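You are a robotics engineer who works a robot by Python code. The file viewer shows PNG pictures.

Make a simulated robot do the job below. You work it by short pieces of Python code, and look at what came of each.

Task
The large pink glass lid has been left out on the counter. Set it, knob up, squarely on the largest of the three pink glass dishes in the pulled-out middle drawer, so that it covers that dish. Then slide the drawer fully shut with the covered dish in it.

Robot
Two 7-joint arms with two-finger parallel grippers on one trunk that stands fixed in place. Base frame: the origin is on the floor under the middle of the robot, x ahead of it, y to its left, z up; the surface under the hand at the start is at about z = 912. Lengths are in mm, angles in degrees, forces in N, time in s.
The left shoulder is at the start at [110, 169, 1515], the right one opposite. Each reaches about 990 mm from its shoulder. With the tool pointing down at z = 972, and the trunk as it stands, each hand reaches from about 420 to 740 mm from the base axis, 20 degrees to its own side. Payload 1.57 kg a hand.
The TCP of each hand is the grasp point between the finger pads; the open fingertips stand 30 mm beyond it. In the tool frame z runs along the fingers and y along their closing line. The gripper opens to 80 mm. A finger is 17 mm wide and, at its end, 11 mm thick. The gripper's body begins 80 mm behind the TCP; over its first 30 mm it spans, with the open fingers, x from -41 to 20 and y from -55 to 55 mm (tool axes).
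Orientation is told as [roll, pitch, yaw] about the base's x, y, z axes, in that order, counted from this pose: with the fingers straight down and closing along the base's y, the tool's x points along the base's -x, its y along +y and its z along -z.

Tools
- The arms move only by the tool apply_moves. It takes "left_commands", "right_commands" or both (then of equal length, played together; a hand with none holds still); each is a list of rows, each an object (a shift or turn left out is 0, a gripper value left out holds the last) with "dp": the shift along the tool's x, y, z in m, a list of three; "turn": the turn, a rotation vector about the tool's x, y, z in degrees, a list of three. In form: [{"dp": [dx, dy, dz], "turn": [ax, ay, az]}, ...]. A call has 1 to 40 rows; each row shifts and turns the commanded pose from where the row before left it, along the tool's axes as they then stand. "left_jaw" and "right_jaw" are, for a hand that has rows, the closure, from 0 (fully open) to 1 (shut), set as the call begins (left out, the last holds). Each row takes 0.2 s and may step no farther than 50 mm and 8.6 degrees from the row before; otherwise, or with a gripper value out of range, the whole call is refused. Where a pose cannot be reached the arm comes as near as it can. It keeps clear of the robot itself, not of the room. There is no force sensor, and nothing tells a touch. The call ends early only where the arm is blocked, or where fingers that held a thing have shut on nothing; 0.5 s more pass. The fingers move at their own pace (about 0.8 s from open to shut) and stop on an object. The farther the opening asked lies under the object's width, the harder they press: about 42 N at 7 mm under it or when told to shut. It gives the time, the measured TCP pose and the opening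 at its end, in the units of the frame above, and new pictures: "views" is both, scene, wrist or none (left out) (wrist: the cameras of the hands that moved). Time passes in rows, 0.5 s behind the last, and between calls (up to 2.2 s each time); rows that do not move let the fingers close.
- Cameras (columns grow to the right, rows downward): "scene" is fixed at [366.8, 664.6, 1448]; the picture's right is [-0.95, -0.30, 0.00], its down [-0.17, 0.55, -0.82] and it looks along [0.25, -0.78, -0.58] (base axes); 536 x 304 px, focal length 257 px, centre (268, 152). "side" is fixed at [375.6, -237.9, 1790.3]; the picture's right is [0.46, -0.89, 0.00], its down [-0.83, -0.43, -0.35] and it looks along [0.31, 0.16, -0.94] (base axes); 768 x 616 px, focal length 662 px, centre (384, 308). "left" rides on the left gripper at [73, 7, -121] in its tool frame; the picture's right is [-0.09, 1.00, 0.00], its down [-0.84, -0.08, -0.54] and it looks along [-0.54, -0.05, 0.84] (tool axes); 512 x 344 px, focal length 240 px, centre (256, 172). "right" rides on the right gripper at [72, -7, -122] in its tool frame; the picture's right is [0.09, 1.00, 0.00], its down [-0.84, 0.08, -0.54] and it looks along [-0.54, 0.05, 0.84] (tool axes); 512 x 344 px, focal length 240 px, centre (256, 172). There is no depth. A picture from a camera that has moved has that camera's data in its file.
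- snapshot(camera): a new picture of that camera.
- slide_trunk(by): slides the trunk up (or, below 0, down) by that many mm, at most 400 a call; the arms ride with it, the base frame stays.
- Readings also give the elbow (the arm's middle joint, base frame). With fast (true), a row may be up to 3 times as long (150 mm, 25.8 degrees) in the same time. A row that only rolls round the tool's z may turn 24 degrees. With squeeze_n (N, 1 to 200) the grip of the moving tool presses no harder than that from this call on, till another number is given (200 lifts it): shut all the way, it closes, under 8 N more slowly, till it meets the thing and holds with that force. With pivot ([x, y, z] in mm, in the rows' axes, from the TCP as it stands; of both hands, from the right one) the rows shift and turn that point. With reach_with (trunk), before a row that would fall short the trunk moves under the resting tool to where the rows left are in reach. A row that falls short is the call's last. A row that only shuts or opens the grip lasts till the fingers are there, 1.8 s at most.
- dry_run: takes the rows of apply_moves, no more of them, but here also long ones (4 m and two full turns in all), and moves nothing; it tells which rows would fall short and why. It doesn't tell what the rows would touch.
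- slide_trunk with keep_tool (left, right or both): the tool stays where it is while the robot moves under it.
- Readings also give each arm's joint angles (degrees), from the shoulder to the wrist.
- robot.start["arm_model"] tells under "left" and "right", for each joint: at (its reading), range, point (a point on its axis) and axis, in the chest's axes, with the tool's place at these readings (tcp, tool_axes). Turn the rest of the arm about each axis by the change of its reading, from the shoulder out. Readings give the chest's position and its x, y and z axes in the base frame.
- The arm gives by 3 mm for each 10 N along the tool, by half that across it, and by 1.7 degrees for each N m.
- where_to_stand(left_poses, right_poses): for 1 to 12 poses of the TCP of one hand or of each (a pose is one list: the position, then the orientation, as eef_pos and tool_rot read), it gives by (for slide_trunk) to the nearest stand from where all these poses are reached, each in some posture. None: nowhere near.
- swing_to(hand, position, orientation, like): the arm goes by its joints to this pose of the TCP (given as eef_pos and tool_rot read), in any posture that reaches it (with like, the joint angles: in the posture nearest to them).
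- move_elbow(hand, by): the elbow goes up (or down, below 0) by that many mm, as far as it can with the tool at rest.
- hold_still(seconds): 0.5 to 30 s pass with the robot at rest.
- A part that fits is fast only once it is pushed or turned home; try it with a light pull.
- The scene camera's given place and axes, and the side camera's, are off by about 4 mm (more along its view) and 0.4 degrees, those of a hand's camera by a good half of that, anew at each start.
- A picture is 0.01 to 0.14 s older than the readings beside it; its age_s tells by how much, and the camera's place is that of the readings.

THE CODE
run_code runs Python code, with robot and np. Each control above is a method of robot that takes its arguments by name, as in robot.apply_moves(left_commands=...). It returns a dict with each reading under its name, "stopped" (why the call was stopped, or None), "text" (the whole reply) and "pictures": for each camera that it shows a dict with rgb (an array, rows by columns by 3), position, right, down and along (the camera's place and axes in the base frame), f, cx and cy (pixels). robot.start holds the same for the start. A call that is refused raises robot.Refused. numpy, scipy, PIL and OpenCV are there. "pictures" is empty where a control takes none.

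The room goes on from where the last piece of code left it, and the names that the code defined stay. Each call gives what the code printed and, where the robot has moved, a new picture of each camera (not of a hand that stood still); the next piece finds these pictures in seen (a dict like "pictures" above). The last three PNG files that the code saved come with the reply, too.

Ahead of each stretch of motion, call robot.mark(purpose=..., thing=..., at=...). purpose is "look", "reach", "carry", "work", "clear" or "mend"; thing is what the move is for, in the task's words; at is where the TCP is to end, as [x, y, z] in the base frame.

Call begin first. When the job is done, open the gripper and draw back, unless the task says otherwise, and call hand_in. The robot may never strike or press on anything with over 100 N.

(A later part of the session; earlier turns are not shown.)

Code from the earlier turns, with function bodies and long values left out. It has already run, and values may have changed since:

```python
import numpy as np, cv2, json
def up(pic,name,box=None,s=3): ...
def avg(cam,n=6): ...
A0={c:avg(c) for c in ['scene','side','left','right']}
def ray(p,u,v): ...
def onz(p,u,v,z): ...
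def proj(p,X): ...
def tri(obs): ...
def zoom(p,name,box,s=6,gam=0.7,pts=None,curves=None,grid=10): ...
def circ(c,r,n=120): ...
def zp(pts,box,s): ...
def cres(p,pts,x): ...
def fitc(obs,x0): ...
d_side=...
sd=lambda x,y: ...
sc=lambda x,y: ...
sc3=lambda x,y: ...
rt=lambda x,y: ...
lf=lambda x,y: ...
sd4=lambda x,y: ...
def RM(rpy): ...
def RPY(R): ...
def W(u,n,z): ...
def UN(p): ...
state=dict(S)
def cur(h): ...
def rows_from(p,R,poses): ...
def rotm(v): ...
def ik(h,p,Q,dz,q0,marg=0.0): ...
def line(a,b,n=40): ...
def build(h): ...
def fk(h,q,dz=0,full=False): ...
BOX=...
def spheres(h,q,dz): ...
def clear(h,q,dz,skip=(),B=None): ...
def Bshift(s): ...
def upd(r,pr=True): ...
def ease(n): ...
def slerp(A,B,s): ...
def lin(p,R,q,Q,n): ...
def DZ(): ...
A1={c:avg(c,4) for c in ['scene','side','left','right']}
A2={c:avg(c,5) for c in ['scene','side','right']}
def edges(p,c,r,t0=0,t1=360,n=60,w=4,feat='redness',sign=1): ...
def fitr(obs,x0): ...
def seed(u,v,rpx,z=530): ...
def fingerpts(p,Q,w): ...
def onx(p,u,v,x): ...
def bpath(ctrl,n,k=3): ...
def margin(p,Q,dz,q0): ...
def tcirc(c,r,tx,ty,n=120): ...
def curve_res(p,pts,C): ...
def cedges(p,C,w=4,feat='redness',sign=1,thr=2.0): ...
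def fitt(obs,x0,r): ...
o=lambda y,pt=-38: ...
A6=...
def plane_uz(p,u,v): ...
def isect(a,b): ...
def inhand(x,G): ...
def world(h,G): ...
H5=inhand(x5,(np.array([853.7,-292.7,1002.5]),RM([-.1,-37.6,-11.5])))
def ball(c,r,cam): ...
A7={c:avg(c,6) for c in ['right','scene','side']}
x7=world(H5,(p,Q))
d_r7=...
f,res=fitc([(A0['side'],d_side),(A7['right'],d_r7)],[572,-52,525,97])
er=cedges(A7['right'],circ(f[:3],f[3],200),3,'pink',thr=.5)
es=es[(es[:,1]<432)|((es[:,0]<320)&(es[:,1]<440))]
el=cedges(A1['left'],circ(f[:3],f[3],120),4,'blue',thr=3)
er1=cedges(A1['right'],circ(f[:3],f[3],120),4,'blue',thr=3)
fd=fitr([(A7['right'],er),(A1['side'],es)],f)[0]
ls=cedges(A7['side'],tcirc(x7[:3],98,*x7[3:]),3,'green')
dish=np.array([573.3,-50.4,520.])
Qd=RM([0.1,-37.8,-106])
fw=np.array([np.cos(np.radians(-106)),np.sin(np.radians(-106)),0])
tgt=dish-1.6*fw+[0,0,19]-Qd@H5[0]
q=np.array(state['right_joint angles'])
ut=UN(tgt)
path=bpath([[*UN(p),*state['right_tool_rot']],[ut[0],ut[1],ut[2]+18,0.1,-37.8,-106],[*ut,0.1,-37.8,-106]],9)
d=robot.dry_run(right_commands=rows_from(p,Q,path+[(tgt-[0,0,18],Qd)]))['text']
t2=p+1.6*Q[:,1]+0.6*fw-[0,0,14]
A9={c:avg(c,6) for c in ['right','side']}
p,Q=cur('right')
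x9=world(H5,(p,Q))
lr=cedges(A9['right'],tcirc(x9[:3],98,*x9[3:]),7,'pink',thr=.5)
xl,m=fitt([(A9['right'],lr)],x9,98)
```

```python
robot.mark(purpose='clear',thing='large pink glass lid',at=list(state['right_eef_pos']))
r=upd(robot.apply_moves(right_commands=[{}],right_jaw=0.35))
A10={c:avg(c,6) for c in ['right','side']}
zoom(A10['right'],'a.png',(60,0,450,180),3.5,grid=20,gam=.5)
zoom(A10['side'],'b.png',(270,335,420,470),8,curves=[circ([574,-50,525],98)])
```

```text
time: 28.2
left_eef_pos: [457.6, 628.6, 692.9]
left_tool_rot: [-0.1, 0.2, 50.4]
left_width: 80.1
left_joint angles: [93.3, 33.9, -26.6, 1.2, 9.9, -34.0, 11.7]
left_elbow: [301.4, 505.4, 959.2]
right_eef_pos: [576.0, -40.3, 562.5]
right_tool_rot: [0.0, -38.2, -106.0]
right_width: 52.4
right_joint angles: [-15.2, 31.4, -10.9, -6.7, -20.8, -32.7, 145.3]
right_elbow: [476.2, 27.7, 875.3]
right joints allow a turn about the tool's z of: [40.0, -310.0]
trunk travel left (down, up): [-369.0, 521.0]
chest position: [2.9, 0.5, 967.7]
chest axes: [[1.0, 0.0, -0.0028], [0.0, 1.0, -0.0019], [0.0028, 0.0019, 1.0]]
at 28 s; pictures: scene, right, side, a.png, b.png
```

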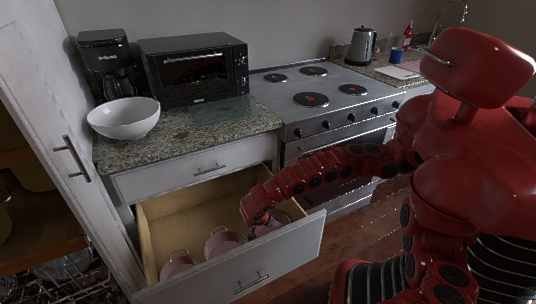

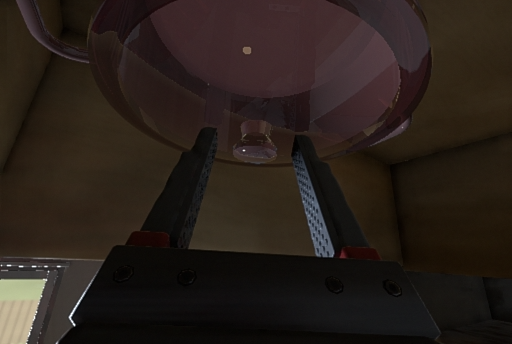

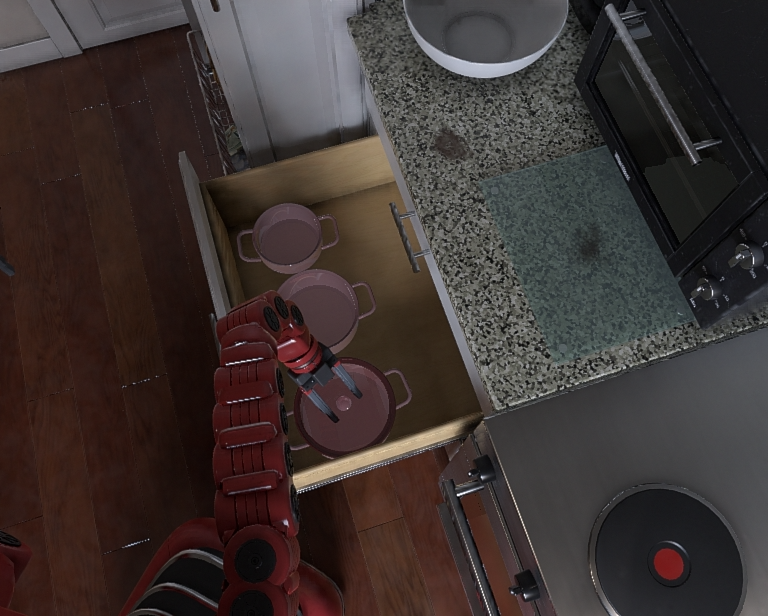

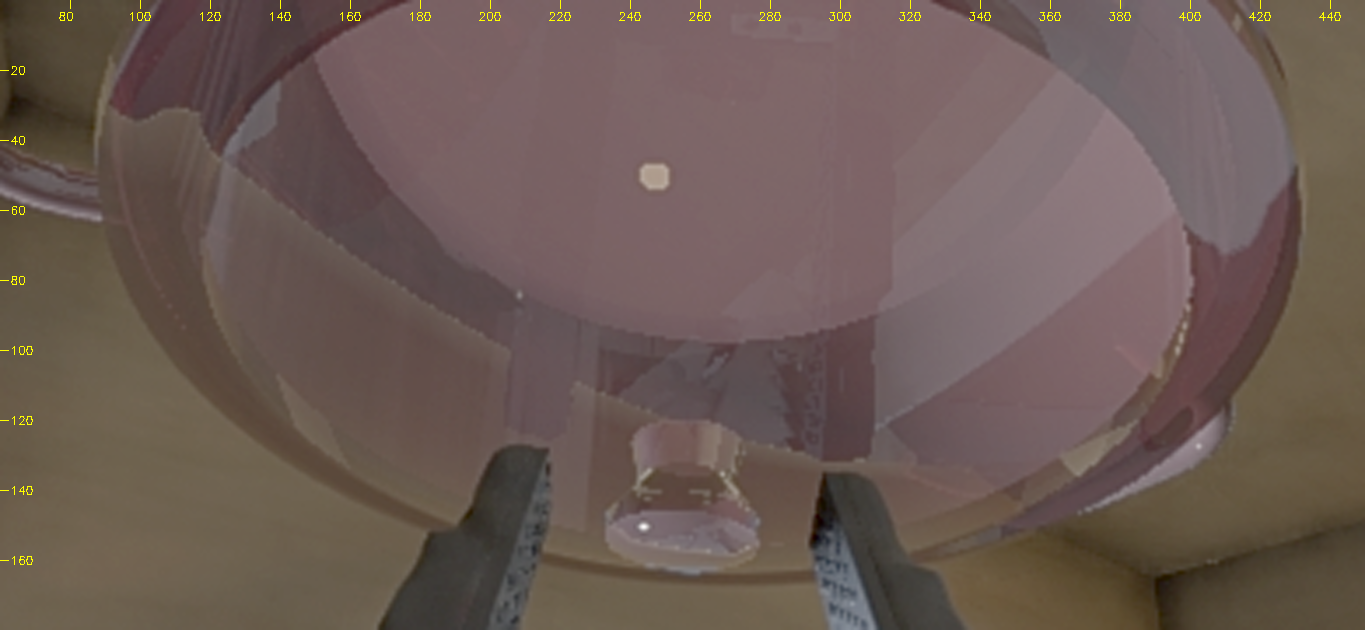

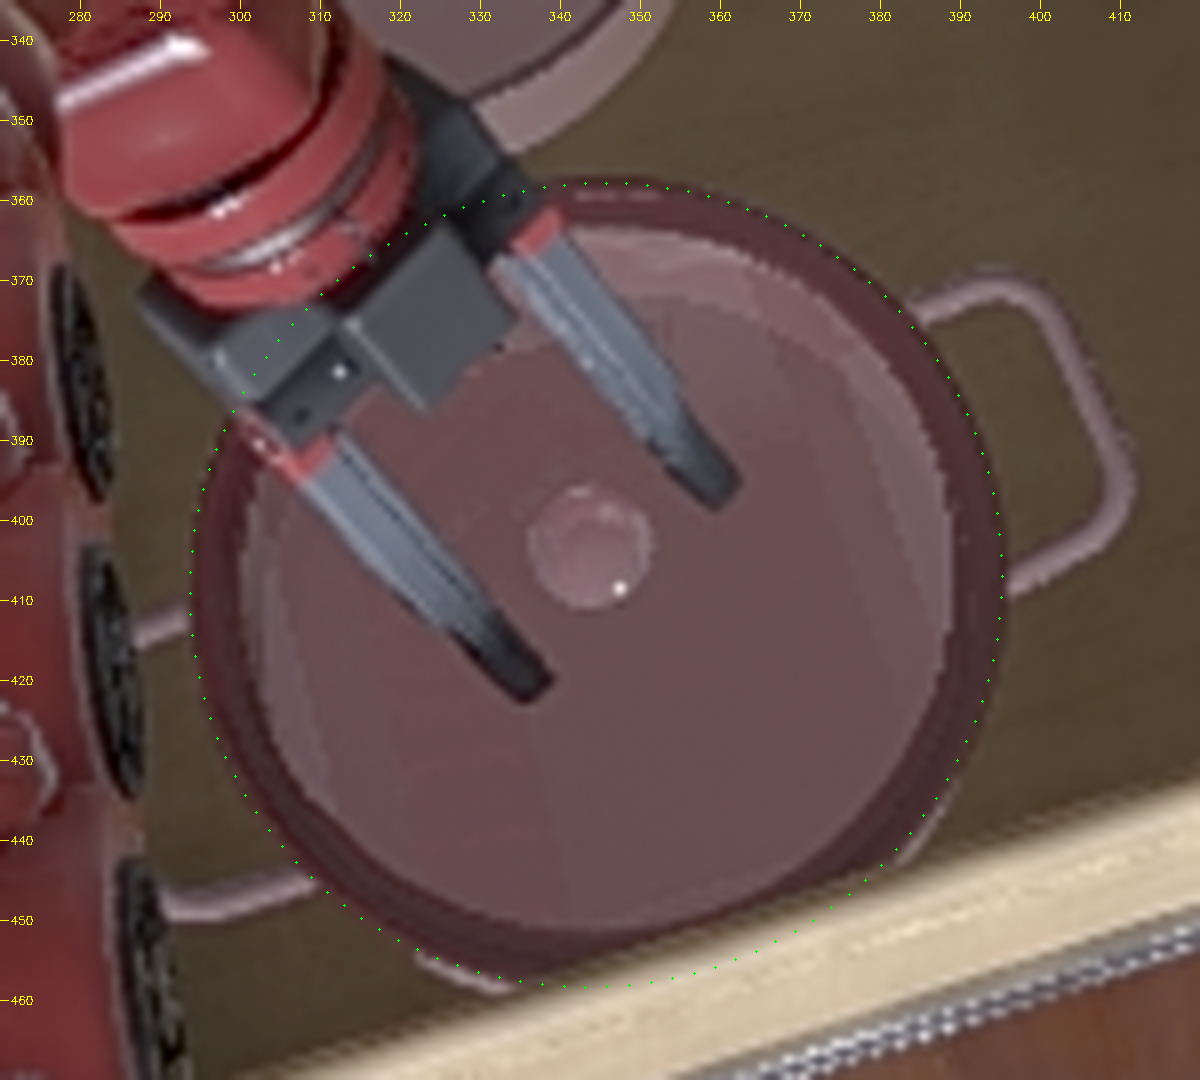

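```python
x10=np.array([572,-52,525.5,0,0.])
l10=zp([(105,75),(94,150),(112,260),(170,360),(260,445),(380,515),(640,581),(780,582),(1000,540),(1250,380),(1295,280),(1305,200),(1285,100)],(60,0),3.5)
ls=cedges(A10['side'],tcirc([574,-50,525],98,0,0),2.5,'green');ls=ls[(ls[:,1]<440)&~((ls[:,0]<338)&(ls[:,1]<392))]
print(fitt([(A10['right'],l10)],x10,98),fitt([(A10['right'],l10),(A10['side'],ls)],x10,98))
def uline(n,z,u0=225,u1=903,k=80): return np.array([W(u,n,z) for u in np.linspace(u0,u1,k)])
cv=[np.vstack([uline(650,712),uline(270,700)]),np.vstack([uline(650,860),uline(290,700)]),np.vstack([uline(617,783,492,631,20),uline(239,535,495,628,20)]),uline(629,912)]
zoom(A6['right'],'a.png',(260,40,512,270),5,grid=20,curves=cv)
zoom(A1['left'],'b.png',(0,0,430,290),3,grid=20,curves=cv)
zoom(A2['side'],'c.png',(160,100,560,540),3,grid=20,curves=cv)
```

```text
(array([572.3, -51.4, 525.8,  -0. ,   0.3]), 0.28) (array([573.6, -51.5, 527.5,   1.2,  -0.1]), 0.48)
at 28 s; pictures: a.png, b.png, c.png
```

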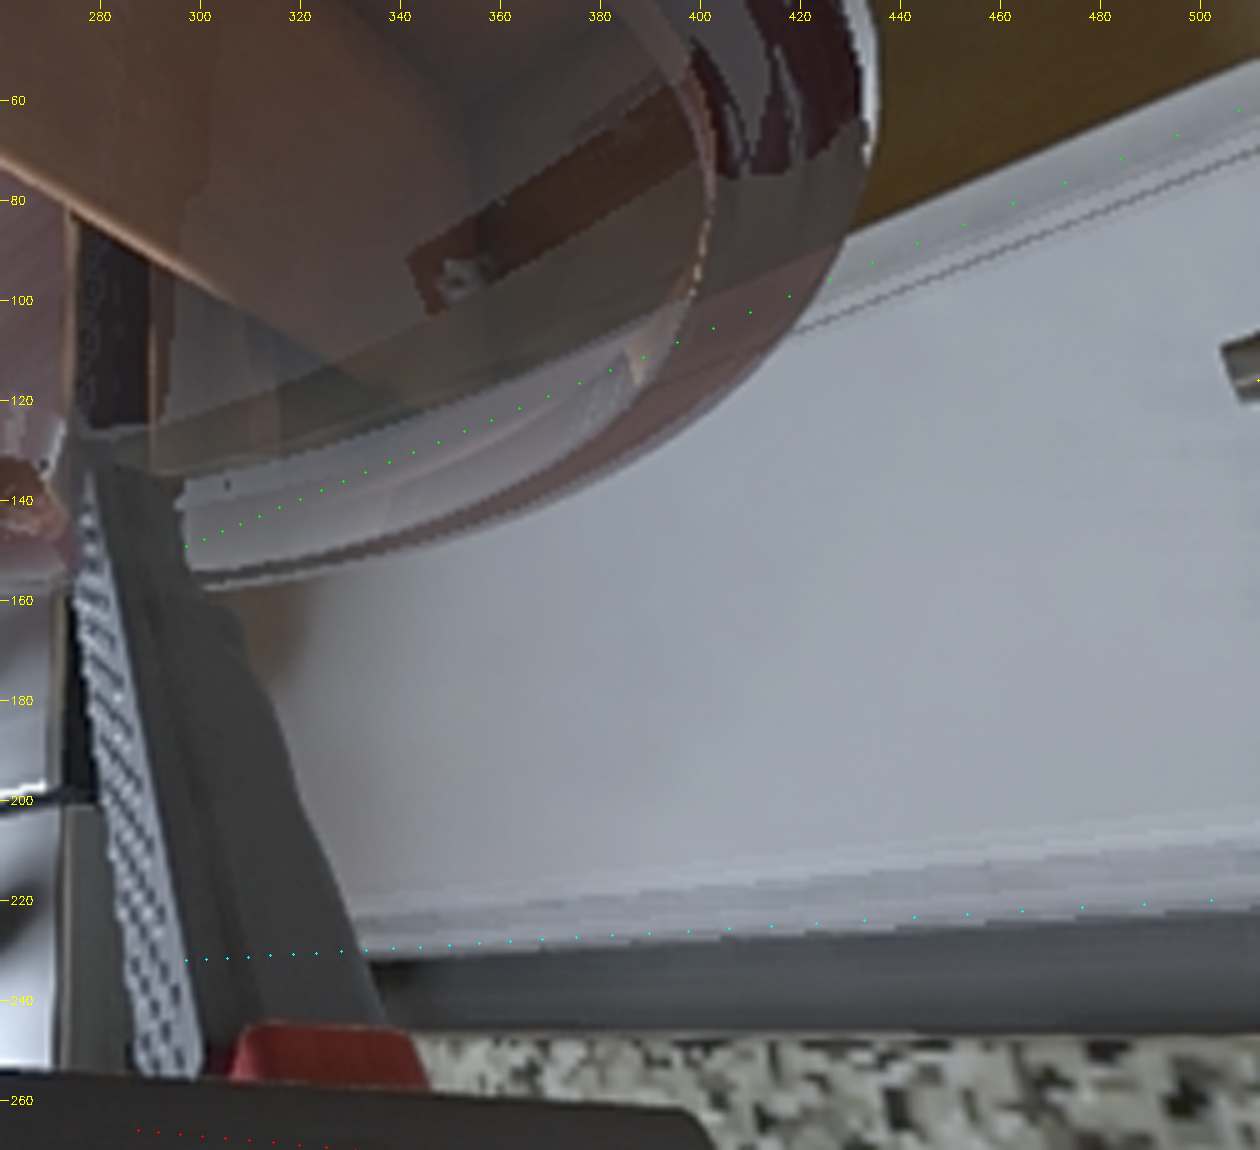

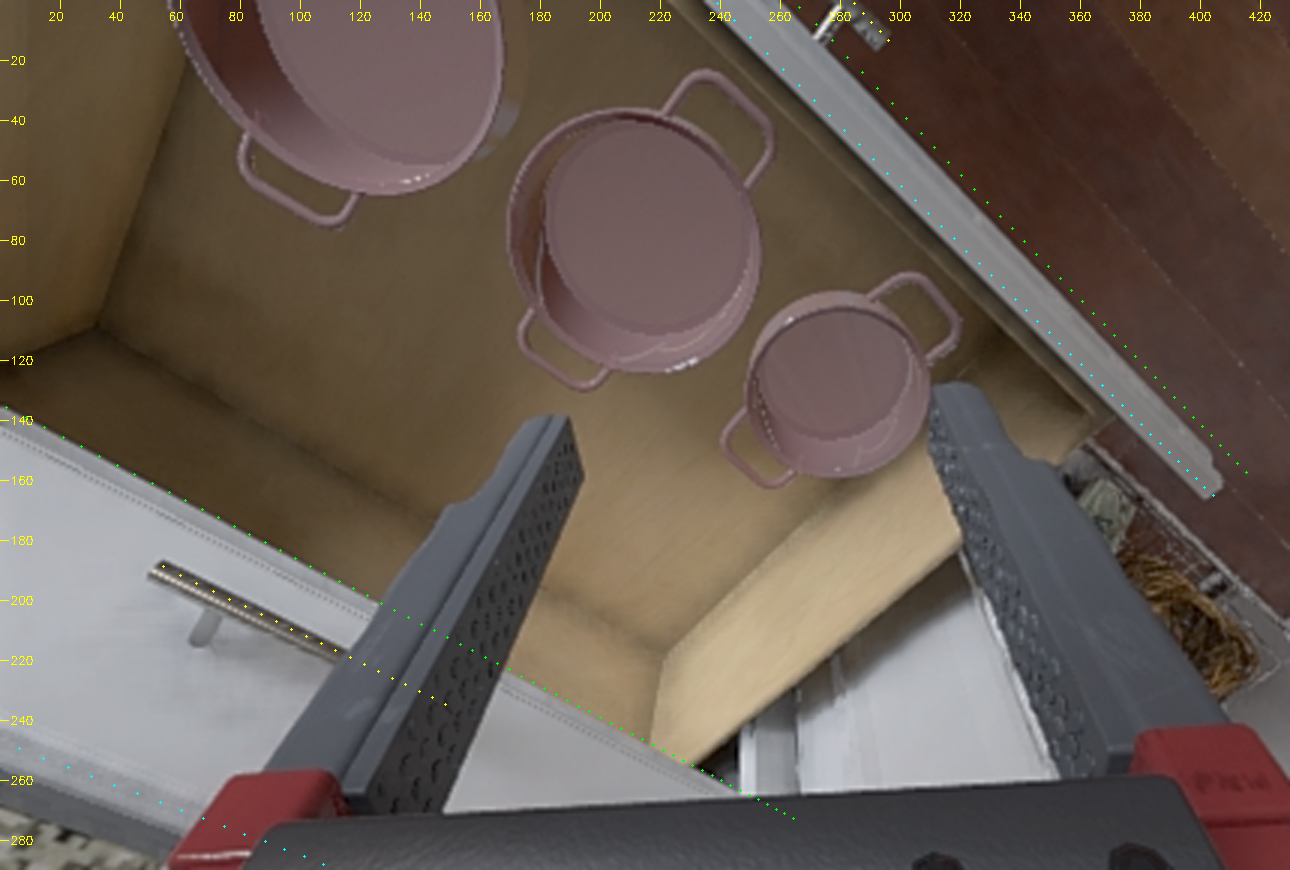

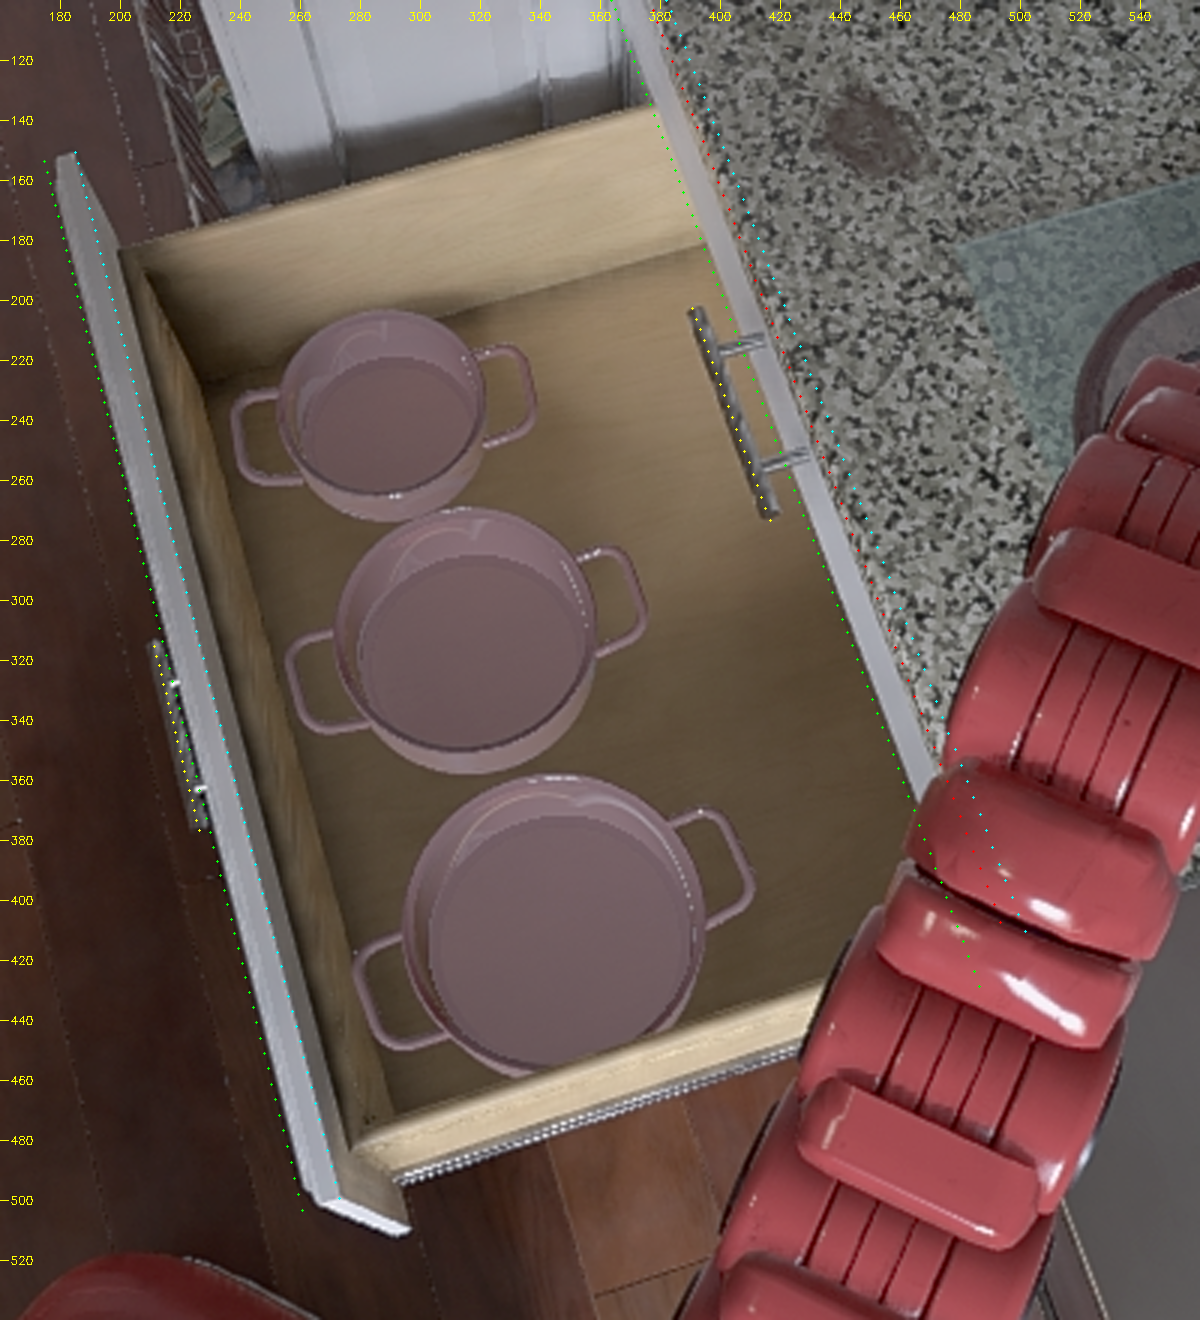

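```python
p,Q=cur('right');u0=UN(p)
Qp=RM([0,-52,-45]);up_,zp_=490,648
ctrl=[[*u0,*state['right_tool_rot']],[388,434,620,0,-38.2,-104],[400,425,720,0,-40,-92],[425,380,778,0,-44,-76],[455,270,778,0,-48,-58],[480,190,772,0,-51,-48],[490,180,690,0,-52,-45],[490,190,zp_,0,-52,-45],[up_,225,zp_,0,-52,-45]]
path=bpath(ctrl,28)
push=[(W(up_,n,zp_),Qp) for n in np.linspace(260,635,10)]
q=np.array(state['right_joint angles']);SL=spheres('left',np.array(state['left_joint angles']),DZ())
def tipclear(a,B):
    F=np.array([UN(x) for x in fingerpts(a,B,52)]);lo,hi=map(np.array,BOX['front'])
    return round(np.linalg.norm(np.maximum(0,np.maximum(lo-F,F-hi)),axis=1).min())
for i,(a,B) in enumerate(path+push):
    q,e,an=ik('right',a,B,DZ(),q,0.3)
    dl=min(np.linalg.norm(c-c2)-r_-r2 for c,r_,_ in spheres('right',q,DZ()) for c2,r2,_ in SL)
    print(UN(a),RPY(B)[2].round(),q,round(e),clear('right',q,DZ(),B=Bshift(max(0,UN(a)[1]-244) if i>=len(path) else 0)),tipclear(a,B),round(dl))
print(robot.dry_run(right_commands=rows_from(p,Q,path+push))['text'])
```

```text
[379.1 435.7 564.7] -106.0 [-17.3  30.7  -9.4  -5.6 -22.2 -33.5 143.8] 0 (33, 'j13', 'front') 91 163
[380.1 435.5 571. ] -106.0 [-16.9  31.1  -9.8  -5.9 -21.8 -33.5 143.8] 0 (35, 'j13', 'front') 91 163
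[381.7 435.1 581.1] -105.0 [-16.4  31.8 -10.4  -6.3 -21.  -33.5 143.6] 0 (39, 'j13', 'front') 90 164
[383.8 434.4 594.7] -104.0 [-15.7  32.6 -11.2  -6.8 -20.1 -33.6 143.3] 0 (40, 'cam', 'front') 89 164
[386.2 433.4 611.3] -103.0 [-15.1  33.6 -12.1  -7.4 -19.  -33.6 142.6] 0 (36, 'cam', 'front') 88 165
[389.  431.9 630.5] -102.0 [-14.6  34.8 -13.1  -8.1 -17.7 -33.7 141.5] 0 (32, 'cam', 'front') 86 165
[392.2 429.6 651.9] -100.0 [-14.2  36.  -14.3  -8.7 -16.3 -33.7 139.9] 0 (25, 'cam', 'front') 83 165
[395.8 426.3 674.9] -97.0 [ -8.6  36.7 -19.   -7.7 -13.3 -35.2 138.2] 0 (21, 'cam', 'front') 79 169
[400.  421.3 698.8] -93.0 [ -2.   36.7 -24.1  -5.3 -11.8 -37.7 136. ] 0 (27, 'cam', 'front') 81 169
[405.3 413.7 722.6] -89.0 [ -3.5  36.7 -24.1  -4.4 -14.2 -38.7 132.3] 8 (36, 'cam', 'front') 85 169
[412.2 401.6 744.5] -84.0 [-10.9  36.7 -20.7  -4.7 -19.  -38.7 127.8] 21 (43, 'cam', 'front') 87 165
[420.4 383.5 761.3] -79.0 [-18.6  36.7 -17.6  -4.9 -23.7 -38.7 123.7] 30 (52, 'cam', 'front') 84 143
[428.9 360.1 771.2] -74.0 [-24.4  36.7 -16.1  -5.  -26.8 -38.7 121.1] 36 (63, 'cam', 'front') 75 122
[437.1 333.9 775.9] -69.0 [-27.6  36.7 -16.5  -5.1 -28.  -38.7 120. ] 38 (81, 'cam', 'front') 62 104
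[445.1 306.6 777.4] -64.0 [-29.6  36.7 -17.9  -5.  -28.3 -38.7 119.6] 38 (89, 'body', 'front') 50 87
[453.  279.1 777.1] -60.0 [-31.3  36.7 -19.2  -5.  -28.4 -38.7 119.4] 36 (99, 'body', 'front') 47 72
[461.  252.  775.9] -56.0 [-33.4  36.7 -20.2  -4.9 -28.6 -38.7 119.3] 32 (118, 'body', 'front') 46 54
[469.1 225.8 771.9] -52.0 [-34.6  36.7 -21.6  -4.8 -28.5 -38.7 119.4] 25 (140, 'body', 'front') 47 37
[477.  203.  760.6] -49.0 [-33.2  36.7 -24.5  -4.6 -27.1 -38.7 120.3] 14 (159, 'body', 'front') 54 25
[482.9 189.7 739.3] -47.0 [-30.9  36.7 -27.4  -4.7 -25.2 -38.2 122.2] 0 (163, 'body', 'front') 53 19
[486.4 184.8 715.4] -46.0 [-33.   35.3 -26.3  -4.8 -28.8 -37.5 123.2] 0 (152, 'body', 'front') 54 17
[488.3 184.2 692.9] -45.0 [-34.4  34.1 -25.3  -4.9 -31.8 -36.9 124.2] 0 (140, 'body', 'front') 55 19
[489.4 186.6 673.1] -45.0 [-35.1  33.2 -24.5  -4.9 -34.1 -36.3 125.1] 0 (129, 'body', 'front') 52 23
[489.9 194.6 658.1] -45.0 [-34.3  32.6 -24.5  -5.  -35.5 -35.7 125.7] 0 (117, 'body', 'front') 45 30
[490.  206.3 650.8] -45.0 [-32.1  32.4 -25.3  -5.3 -35.7 -35.2 126.1] 0 (103, 'body', 'front') 33 38
[490.  216.4 648.5] -45.0 [-29.9  32.5 -26.1  -5.5 -35.5 -34.8 126.1] 0 (93, 'body', 'front') 23 44
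[490.  222.8 648. ] -45.0 [-28.5  32.6 -26.7  -5.6 -35.2 -34.6 126.1] 0 (87, 'body', 'front') 16 48
[490. 225. 648.] -45.0 [-28.1  32.7 -26.9  -5.7 -35.1 -34.6 126.1] 0 (85, 'body', 'front') 14 49
[490. 260. 648.] -45.0 [-20.9  33.4 -29.7  -6.2 -33.8 -33.6 125.4] 0 (67, 'body', 'front') 0 69
[490.  301.7 648. ] -45.0 [-13.4  34.  -32.2  -6.7 -32.9 -32.4 124. ] 0 (67, 'body', 'front') 0 92
[490.  343.3 648. ] -45.0 [ -7.2  34.5 -33.7  -7.  -32.9 -31.2 122.1] 0 (67, 'body', 'front') 0 115
[490. 385. 648.] -45.0 [ -1.9  34.7 -34.4  -7.3 -33.7 -29.9 119.9] 0 (67, 'body', 'front') 41 138
[490.  426.7 648. ] -45.0 [  2.2  34.8 -34.1  -7.5 -35.4 -28.7 117.5] 0 (67, 'body', 'front') 83 160
[490.  468.3 648. ] -45.0 [  5.2  34.6 -33.   -7.6 -38.  -27.4 114.9] 0 (67, 'body', 'front') 125 169
[490. 510. 648.] -45.0 [  7.   34.1 -31.   -7.6 -41.3 -26.2 111.9] 0 (67, 'body', 'front') 166 169
[490.  551.7 648. ] -45.0 [  7.6  33.4 -28.   -7.4 -45.2 -25.1 108.4] 0 (67, 'body', 'front') 208 169
[490.  593.3 648. ] -45.0 [  6.6  32.5 -24.   -6.7 -49.3 -24.1 104. ] 0 (67, 'body', 'front') 250 169
[490. 635. 648.] -45.0 [  3.2  31.4 -18.4  -5.6 -52.9 -23.   98.1] 0 (44, 'body', 'toph') 291 169
right hand would fall short: row 18, 19, 20 (row 18: the arm would meet the other arm; short by 29.0 mm and 4.0 degrees; another posture of the arm reaches the last pose; with reach_with the robot looks for a place from which the rows are in reach)
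at 28 s; pictures: scene, side
```

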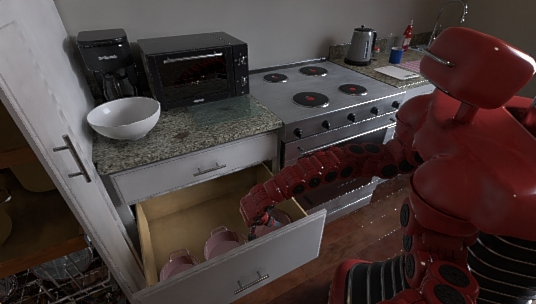

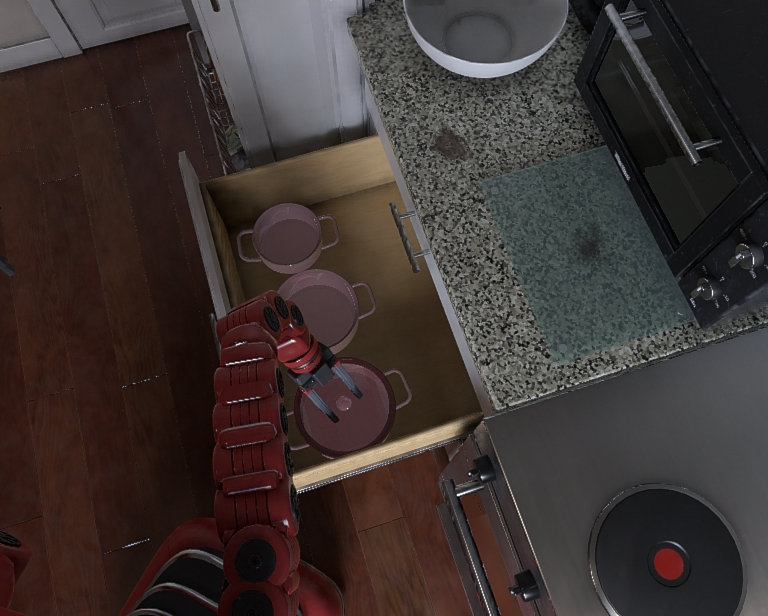

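```python
def plan(rise,up_,zp_,pit,pr=False):
    dz=DZ()+rise;u0=UN(cur('right')[0])+[0,0,rise]
    Qp=RM([0,pit,-45])
    ctrl=[[*u0,*state['right_tool_rot']],[392,432,u0[2]+55,0,-38.5,-99],[425,385,768,0,-41,-79],[455,285,768,0,-43,-61],[up_-8,208,764,0,pit,-49],[up_,198,715,0,pit,-45],[up_,203,zp_+4,0,pit,-45],[up_,228,zp_,0,pit,-45]]
    path=bpath(ctrl,22);push=[(W(up_,n,zp_),Qp) for n in np.linspace(260,636,10)]
    q=np.array(state['right_joint angles']);SL=spheres('left',np.array(state['left_joint angles']),dz);o_=[]
    for i,(a,B) in enumerate(path+push):
        q,e,an=ik('right',a,B,dz,q,0.5)
        dl=min(np.linalg.norm(c-c2)-r_-r2 for c,r_,_ in spheres('right',q,dz) for c2,r2,_ in SL)
        cl=clear('right',q,dz,B=Bshift(max(0,UN(a)[1]-244) if i>=len(path) else 0))
        if pr: print(UN(a),RPY(B)[2].round(),q,round(e),cl,tipclear(a,B),round(dl))
        o_.append((e,cl[0],dl))
    o_=np.array(o_);print(rise,up_,zp_,pit,'err path/push/end',o_[:22,0].max().round(),o_[22:-1,0].max().round(),o_[-1,0].round(),'clear',o_[:22,1].min(),o_[22:,1].min(),'left',o_[:,2].min().round(),q)
    return path,push
for a in [(100,490,660,-47),(100,470,660,-47),(100,450,660,-50),(120,450,665,-50),(120,430,665,-48),(140,430,670,-48),(140,410,670,-48)]: plan(*a)
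```

```text
100 490 660 -47 err path/push/end 0.0 0.0 2.0 clear 44.0 27.0 left 46.0 [-18.8  25.8  -1.7  -0.7 -50.  -20.9  86.4]
100 470 660 -47 err path/push/end 0.0 0.0 0.0 clear 44.0 27.0 left 44.0 [ -0.6  28.4 -13.6  -5.3 -55.5 -20.5  99.2]
100 450 660 -50 err path/push/end 0.0 0.0 0.0 clear 44.0 31.0 left 33.0 [  7.7  29.6 -19.7  -7.9 -59.8 -20.3 109.4]
120 450 665 -50 err path/push/end 0.0 0.0 0.0 clear 52.0 26.0 left 30.0 [  3.6  29.  -16.7  -7.9 -62.2 -19.6 110.5]
120 430 665 -48 err path/push/end 4.0 0.0 0.0 clear 52.0 24.0 left 21.0 [  9.1  30.9 -20.4 -10.4 -58.9 -18.3 114.7]
140 430 670 -48 err path/push/end 0.0 0.0 0.0 clear 63.0 20.0 left 28.0 [  8.9  29.5 -19.5  -9.4 -61.4 -18.7 113.9]
140 410 670 -48 err path/push/end 8.0 0.0 0.0 clear 63.0 31.0 left 12.0 [ 10.8  31.4 -21.5 -12.2 -61.7 -17.2 121.2]
at 28 s; pictures: none, as the robot has not moved
```

```python
robot.mark(purpose='clear',thing='large pink glass lid',at=(cur('right')[0]+[0,0,100]).tolist())
r=upd(robot.slide_trunk(by=100))
A11={c:avg(c,6) for c in ['right','side','scene']}
path,push=plan(0,472,658,-48,True)
print(robot.dry_run(right_commands=rows_from(*cur('right'),path+push))['text'])
zoom(A11['right'],'a.png',(80,0,430,140),3.7,grid=20,gam=.5)
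zoom(A11['side'],'b.png',(270,335,420,470),8,curves=[circ([574,-50,525],98)])
```

```text
time: 30.0
left_eef_pos: [456.3, 628.8, 792.4]
left_tool_rot: [-0.1, 0.2, 50.4]
left_width: 80.1
left_joint angles: [93.5, 33.8, -26.8, 1.2, 9.6, -33.8, 11.7]
left_elbow: [303.7, 507.4, 1057.6]
right_eef_pos: [574.5, -41.1, 662.3]
right_tool_rot: [0.1, -38.2, -106.0]
right_width: 52.4
right_joint angles: [-15.4, 31.2, -10.7, -6.6, -21.1, -32.6, 145.3]
right_elbow: [476.6, 30.6, 974.5]
trunk travel left (down, up): [-469.0, 421.0]
chest position: [3.1, 2.3, 1072.4]
chest axes: [[1.0, 0.0, -0.0027], [0.0, 1.0, -0.0019], [0.0027, 0.0019, 1.0]]
[377.8 435.1 664.8] -106.0 [-17.1  30.6  -9.6  -5.8 -22.3 -33.2 144.1] 0 (44, 'cam', 'front') 90 163
[379.9 434.5 671.9] -105.0 [-16.6  31.1 -10.3  -6.2 -21.9 -33.1 143.9] 0 (44, 'cam', 'front') 90 164
[383.2 432.9 682.8] -103.0 [-15.9  31.9 -11.2  -6.7 -21.3 -33.  143.3] 0 (43, 'cam', 'front') 90 164
[387.9 429.7 696.7] -101.0 [-15.3  32.8 -12.5  -7.4 -20.4 -32.8 142.3] 0 (44, 'cam', 'front') 90 165
[394.1 424.  712.2] -97.0 [-14.9  33.9 -14.1  -8.2 -19.4 -32.6 140.9] 0 (47, 'cam', 'front') 91 165
[401.7 415.  727.8] -93.0 [-14.8  35.  -15.9  -8.9 -18.1 -32.3 139.2] 0 (53, 'cam', 'front') 90 164
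[410.3 401.9 741.8] -88.0 [-15.1  36.1 -17.9  -9.6 -16.8 -31.9 137.3] 0 (62, 'cam', 'front') 86 160
[419.6 384.7 753.1] -82.0 [-11.8  36.5 -22.5  -8.9 -14.5 -32.7 135.5] 0 (72, 'cam', 'front') 79 153
[428.8 363.7 761.2] -77.0 [ -9.   36.5 -26.5  -7.6 -13.6 -33.7 133.9] 0 (83, 'cam', 'front') 69 147
[437.6 339.6 765.8] -71.0 [ -8.9  36.5 -28.9  -6.9 -13.6 -34.2 132.7] 0 (98, 'cam', 'front') 56 133
[445.4 313.6 767.5] -66.0 [-10.6  36.5 -30.2  -6.6 -14.1 -34.3 131.8] 0 (109, 'body', 'front') 42 115
[452.  286.6 767.3] -62.0 [-13.4  36.4 -30.8  -6.6 -15.2 -34.4 131.2] 0 (112, 'body', 'front') 36 96
[457.1 259.8 766.1] -57.0 [-16.8  36.1 -31.   -6.6 -16.9 -34.4 130.9] 0 (124, 'body', 'front') 35 77
[461.3 234.  762.3] -53.0 [-20.5  35.6 -30.8  -6.5 -19.6 -34.4 130.7] 0 (139, 'body', 'front') 34 59
[465.4 212.2 750.9] -49.0 [-24.4  34.6 -30.1  -6.6 -23.5 -34.2 130.8] 0 (151, 'body', 'front') 42 45
[469.  202.5 728.7] -47.0 [-27.2  33.2 -28.7  -6.6 -28.1 -33.5 131.2] 0 (145, 'body', 'front') 38 42
[470.9 200.9 705.5] -46.0 [-29.3  31.8 -27.   -6.6 -32.1 -32.9 131.8] 0 (131, 'body', 'front') 39 44
[471.7 202.7 685.3] -45.0 [-30.9  30.7 -25.5  -6.4 -35.5 -32.3 132.3] 0 (117, 'body', 'front') 37 49
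[471.9 208.8 669.9] -45.0 [-31.3  29.8 -24.4  -6.4 -37.9 -31.8 132.6] 0 (104, 'body', 'front') 31 55
[472.  217.9 661.4] -45.0 [-30.5  29.5 -24.3  -6.5 -39.1 -31.4 132.7] 0 (92, 'body', 'front') 22 61
[472.  225.3 658.5] -45.0 [-29.3  29.5 -24.6  -6.7 -39.4 -31.1 132.8] 0 (84, 'body', 'front') 15 66
[472. 228. 658.] -45.0 [-28.8  29.5 -24.7  -6.7 -39.5 -31.  132.8] 0 (81, 'body', 'front') 12 68
[472. 260. 658.] -45.0 [-22.8  30.  -26.9  -7.5 -39.2 -30.  132.4] 0 (68, 'body', 'front') 0 88
[472.  301.8 658. ] -45.0 [-16.   30.6 -28.8  -8.3 -39.5 -28.7 131.4] 0 (68, 'body', 'front') 0 110
[472.  343.6 658. ] -45.0 [-10.3  31.  -29.9  -8.9 -40.3 -27.5 129.8] 0 (68, 'body', 'front') 2 132
[472.  385.3 658. ] -45.0 [ -5.6  31.3 -30.1  -9.3 -41.9 -26.2 127.9] 0 (68, 'body', 'front') 44 154
[472.  427.1 658. ] -45.0 [ -1.9  31.3 -29.5  -9.5 -44.2 -25.1 125.5] 0 (68, 'body', 'front') 86 169
[472.  468.9 658. ] -45.0 [  0.8  31.1 -28.   -9.5 -47.1 -24.  122.6] 0 (68, 'body', 'front') 128 169
[472.  510.7 658. ] -45.0 [  2.5  30.7 -25.7  -9.2 -50.5 -23.  119.1] 0 (68, 'body', 'front') 169 169
[472.  552.4 658. ] -45.0 [  2.8  30.1 -22.5  -8.4 -53.9 -22.1 114.6] 0 (68, 'body', 'front') 211 169
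[472.  594.2 658. ] -45.0 [  1.2  29.2 -18.1  -7.2 -56.6 -21.2 108.6] 0 (56, 'body', 'toph') 253 169
[472. 636. 658.] -45.0 [ -4.   27.7 -11.4  -4.8 -57.2 -20.3  99.4] 0 (30, 'body', 'toph') 295 169
0 472 658 -48 err path/push/end 0.0 0.0 0.0 clear 43.0 30.0 left 42.0 [ -4.   27.7 -11.4  -4.8 -57.2 -20.3  99.4]
every row is in reach
at 30 s; pictures: scene, right, left, side, a.png, b.png
```

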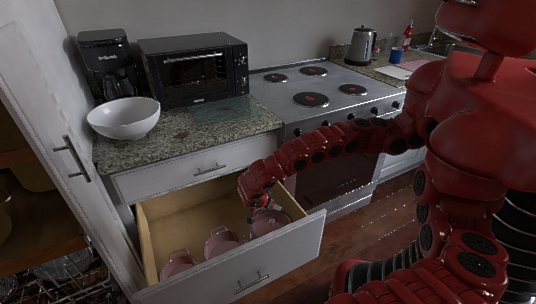

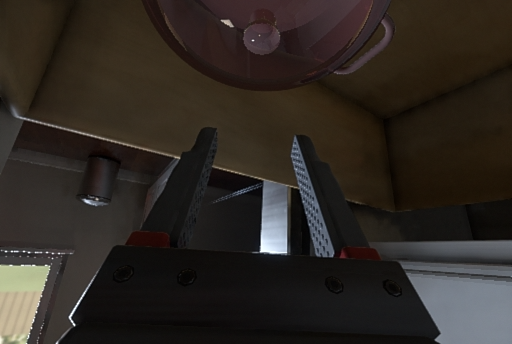

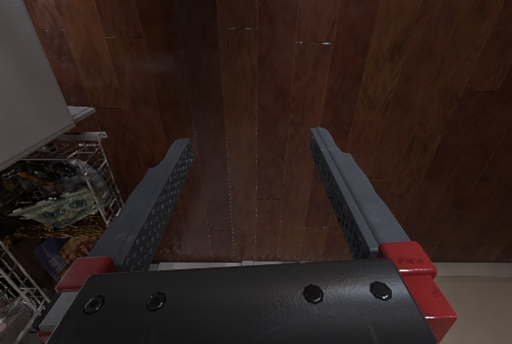

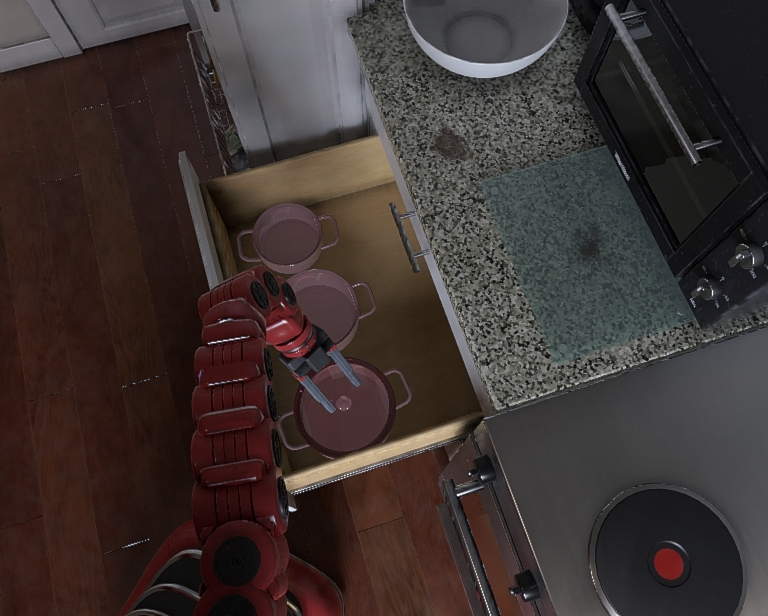

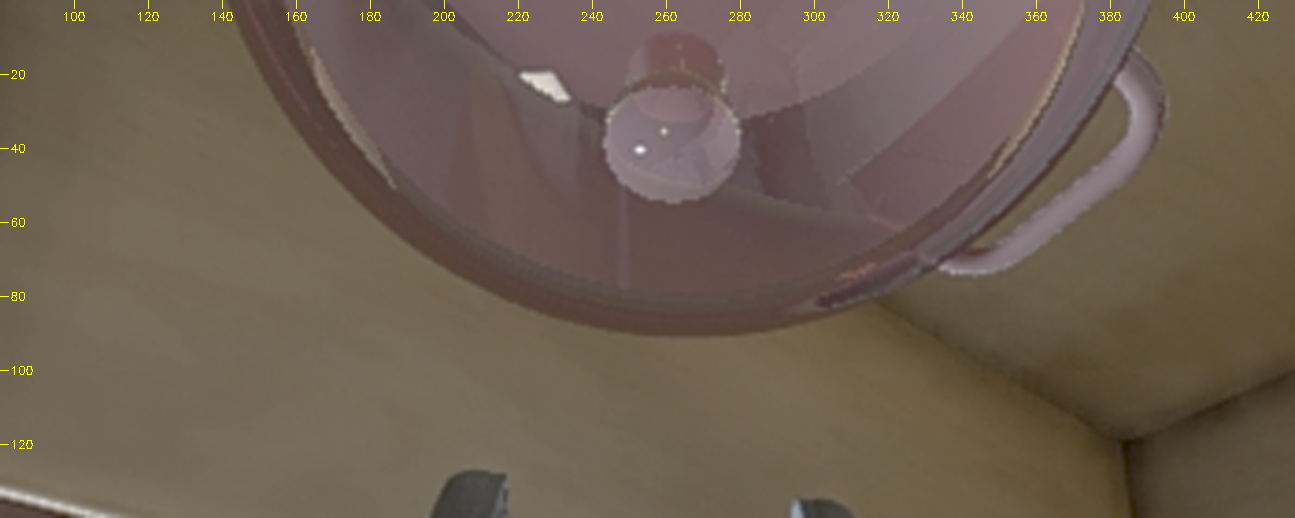

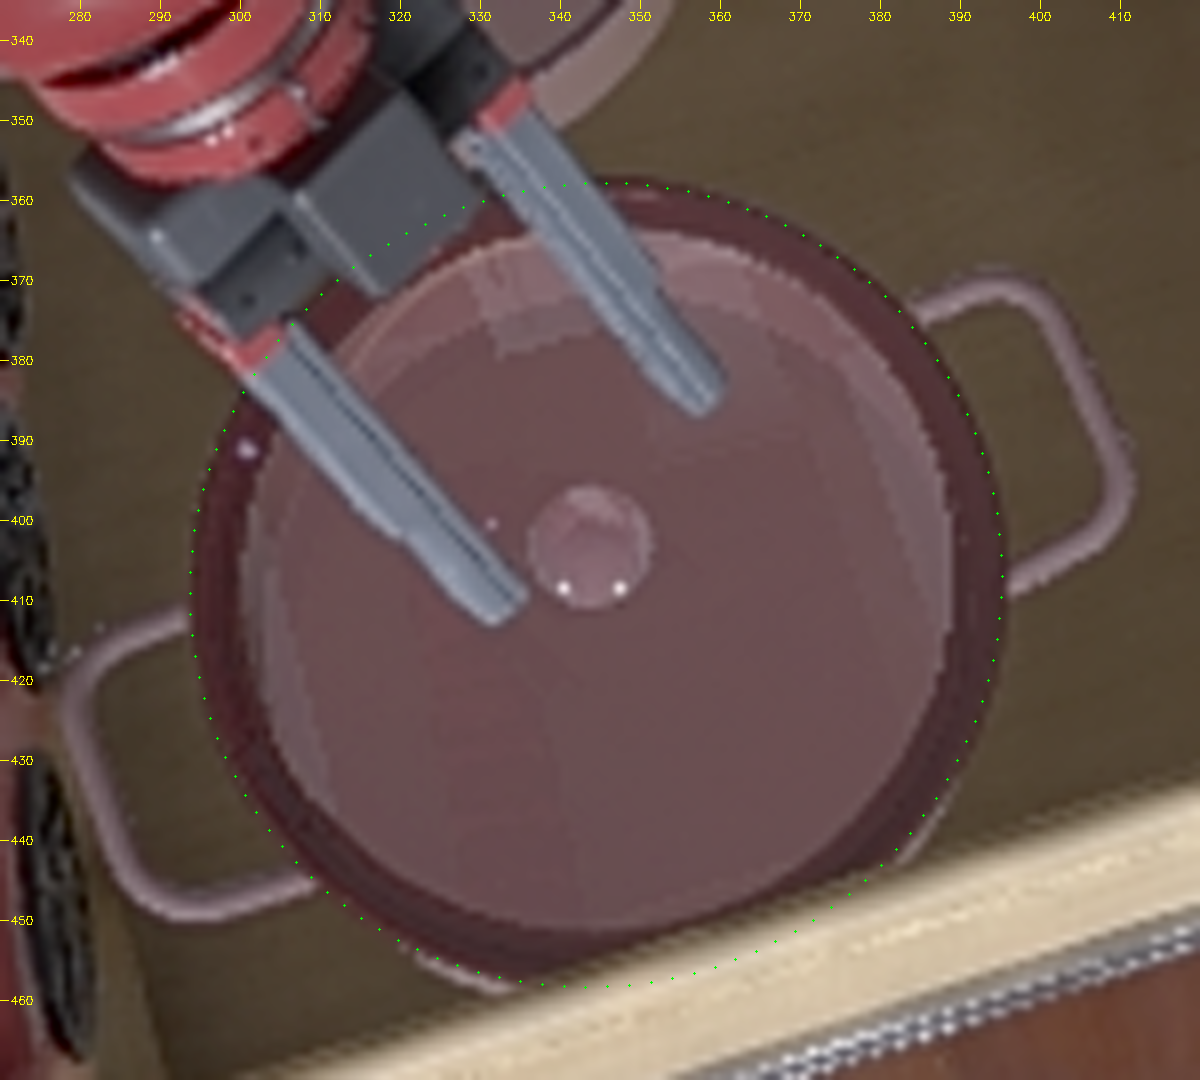

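```python
robot.mark(purpose='reach',thing='middle drawer',at=path[-1][0].tolist())
r=upd(robot.apply_moves(right_commands=rows_from(*cur('right'),path)))
print(UN(state['right_eef_pos']))
A12={c:avg(c,6) for c in ['right','side','scene']}
zoom(A12['side'],'a.png',(270,335,420,470),8,curves=[circ([574,-50,525],98)])
zoom(A12['scene'],'b.png',(200,160,350,304),7)
cv=[uline(273,700),uline(273,688),uline(239,535,495,628,20)]
zoom(A12['right'],'c.png',(0,0,512,344),2.5,grid=20,curves=cv)
```

```text
time: 34.9
left_eef_pos: [456.3, 628.6, 792.8]
left_tool_rot: [-0.1, 0.2, 50.3]
left_width: 80.1
left_joint angles: [93.4, 33.9, -26.7, 1.3, 9.7, -34.0, 11.8]
left_elbow: [299.6, 503.4, 1056.6]
right_eef_pos: [497.4, 173.8, 660.8]
right_tool_rot: [0.4, -47.8, -45.6]
right_width: 52.4
right_joint angles: [-28.7, 30.7, -25.3, -7.8, -36.4, -30.3, 134.1]
right_elbow: [305.1, 161.5, 958.7]
right joints allow a turn about the tool's z of: [70.0, -300.0]
trunk travel left (down, up): [-469.0, 421.0]
chest position: [2.4, 2.6, 1069.5]
chest axes: [[1.0, 0.0, -0.0022], [0.0, 1.0, -0.0024], [0.0022, 0.0024, 1.0]]
[474.6 228.8 660.8]
at 35 s; pictures: scene, right, side, a.png, b.png, c.png
```

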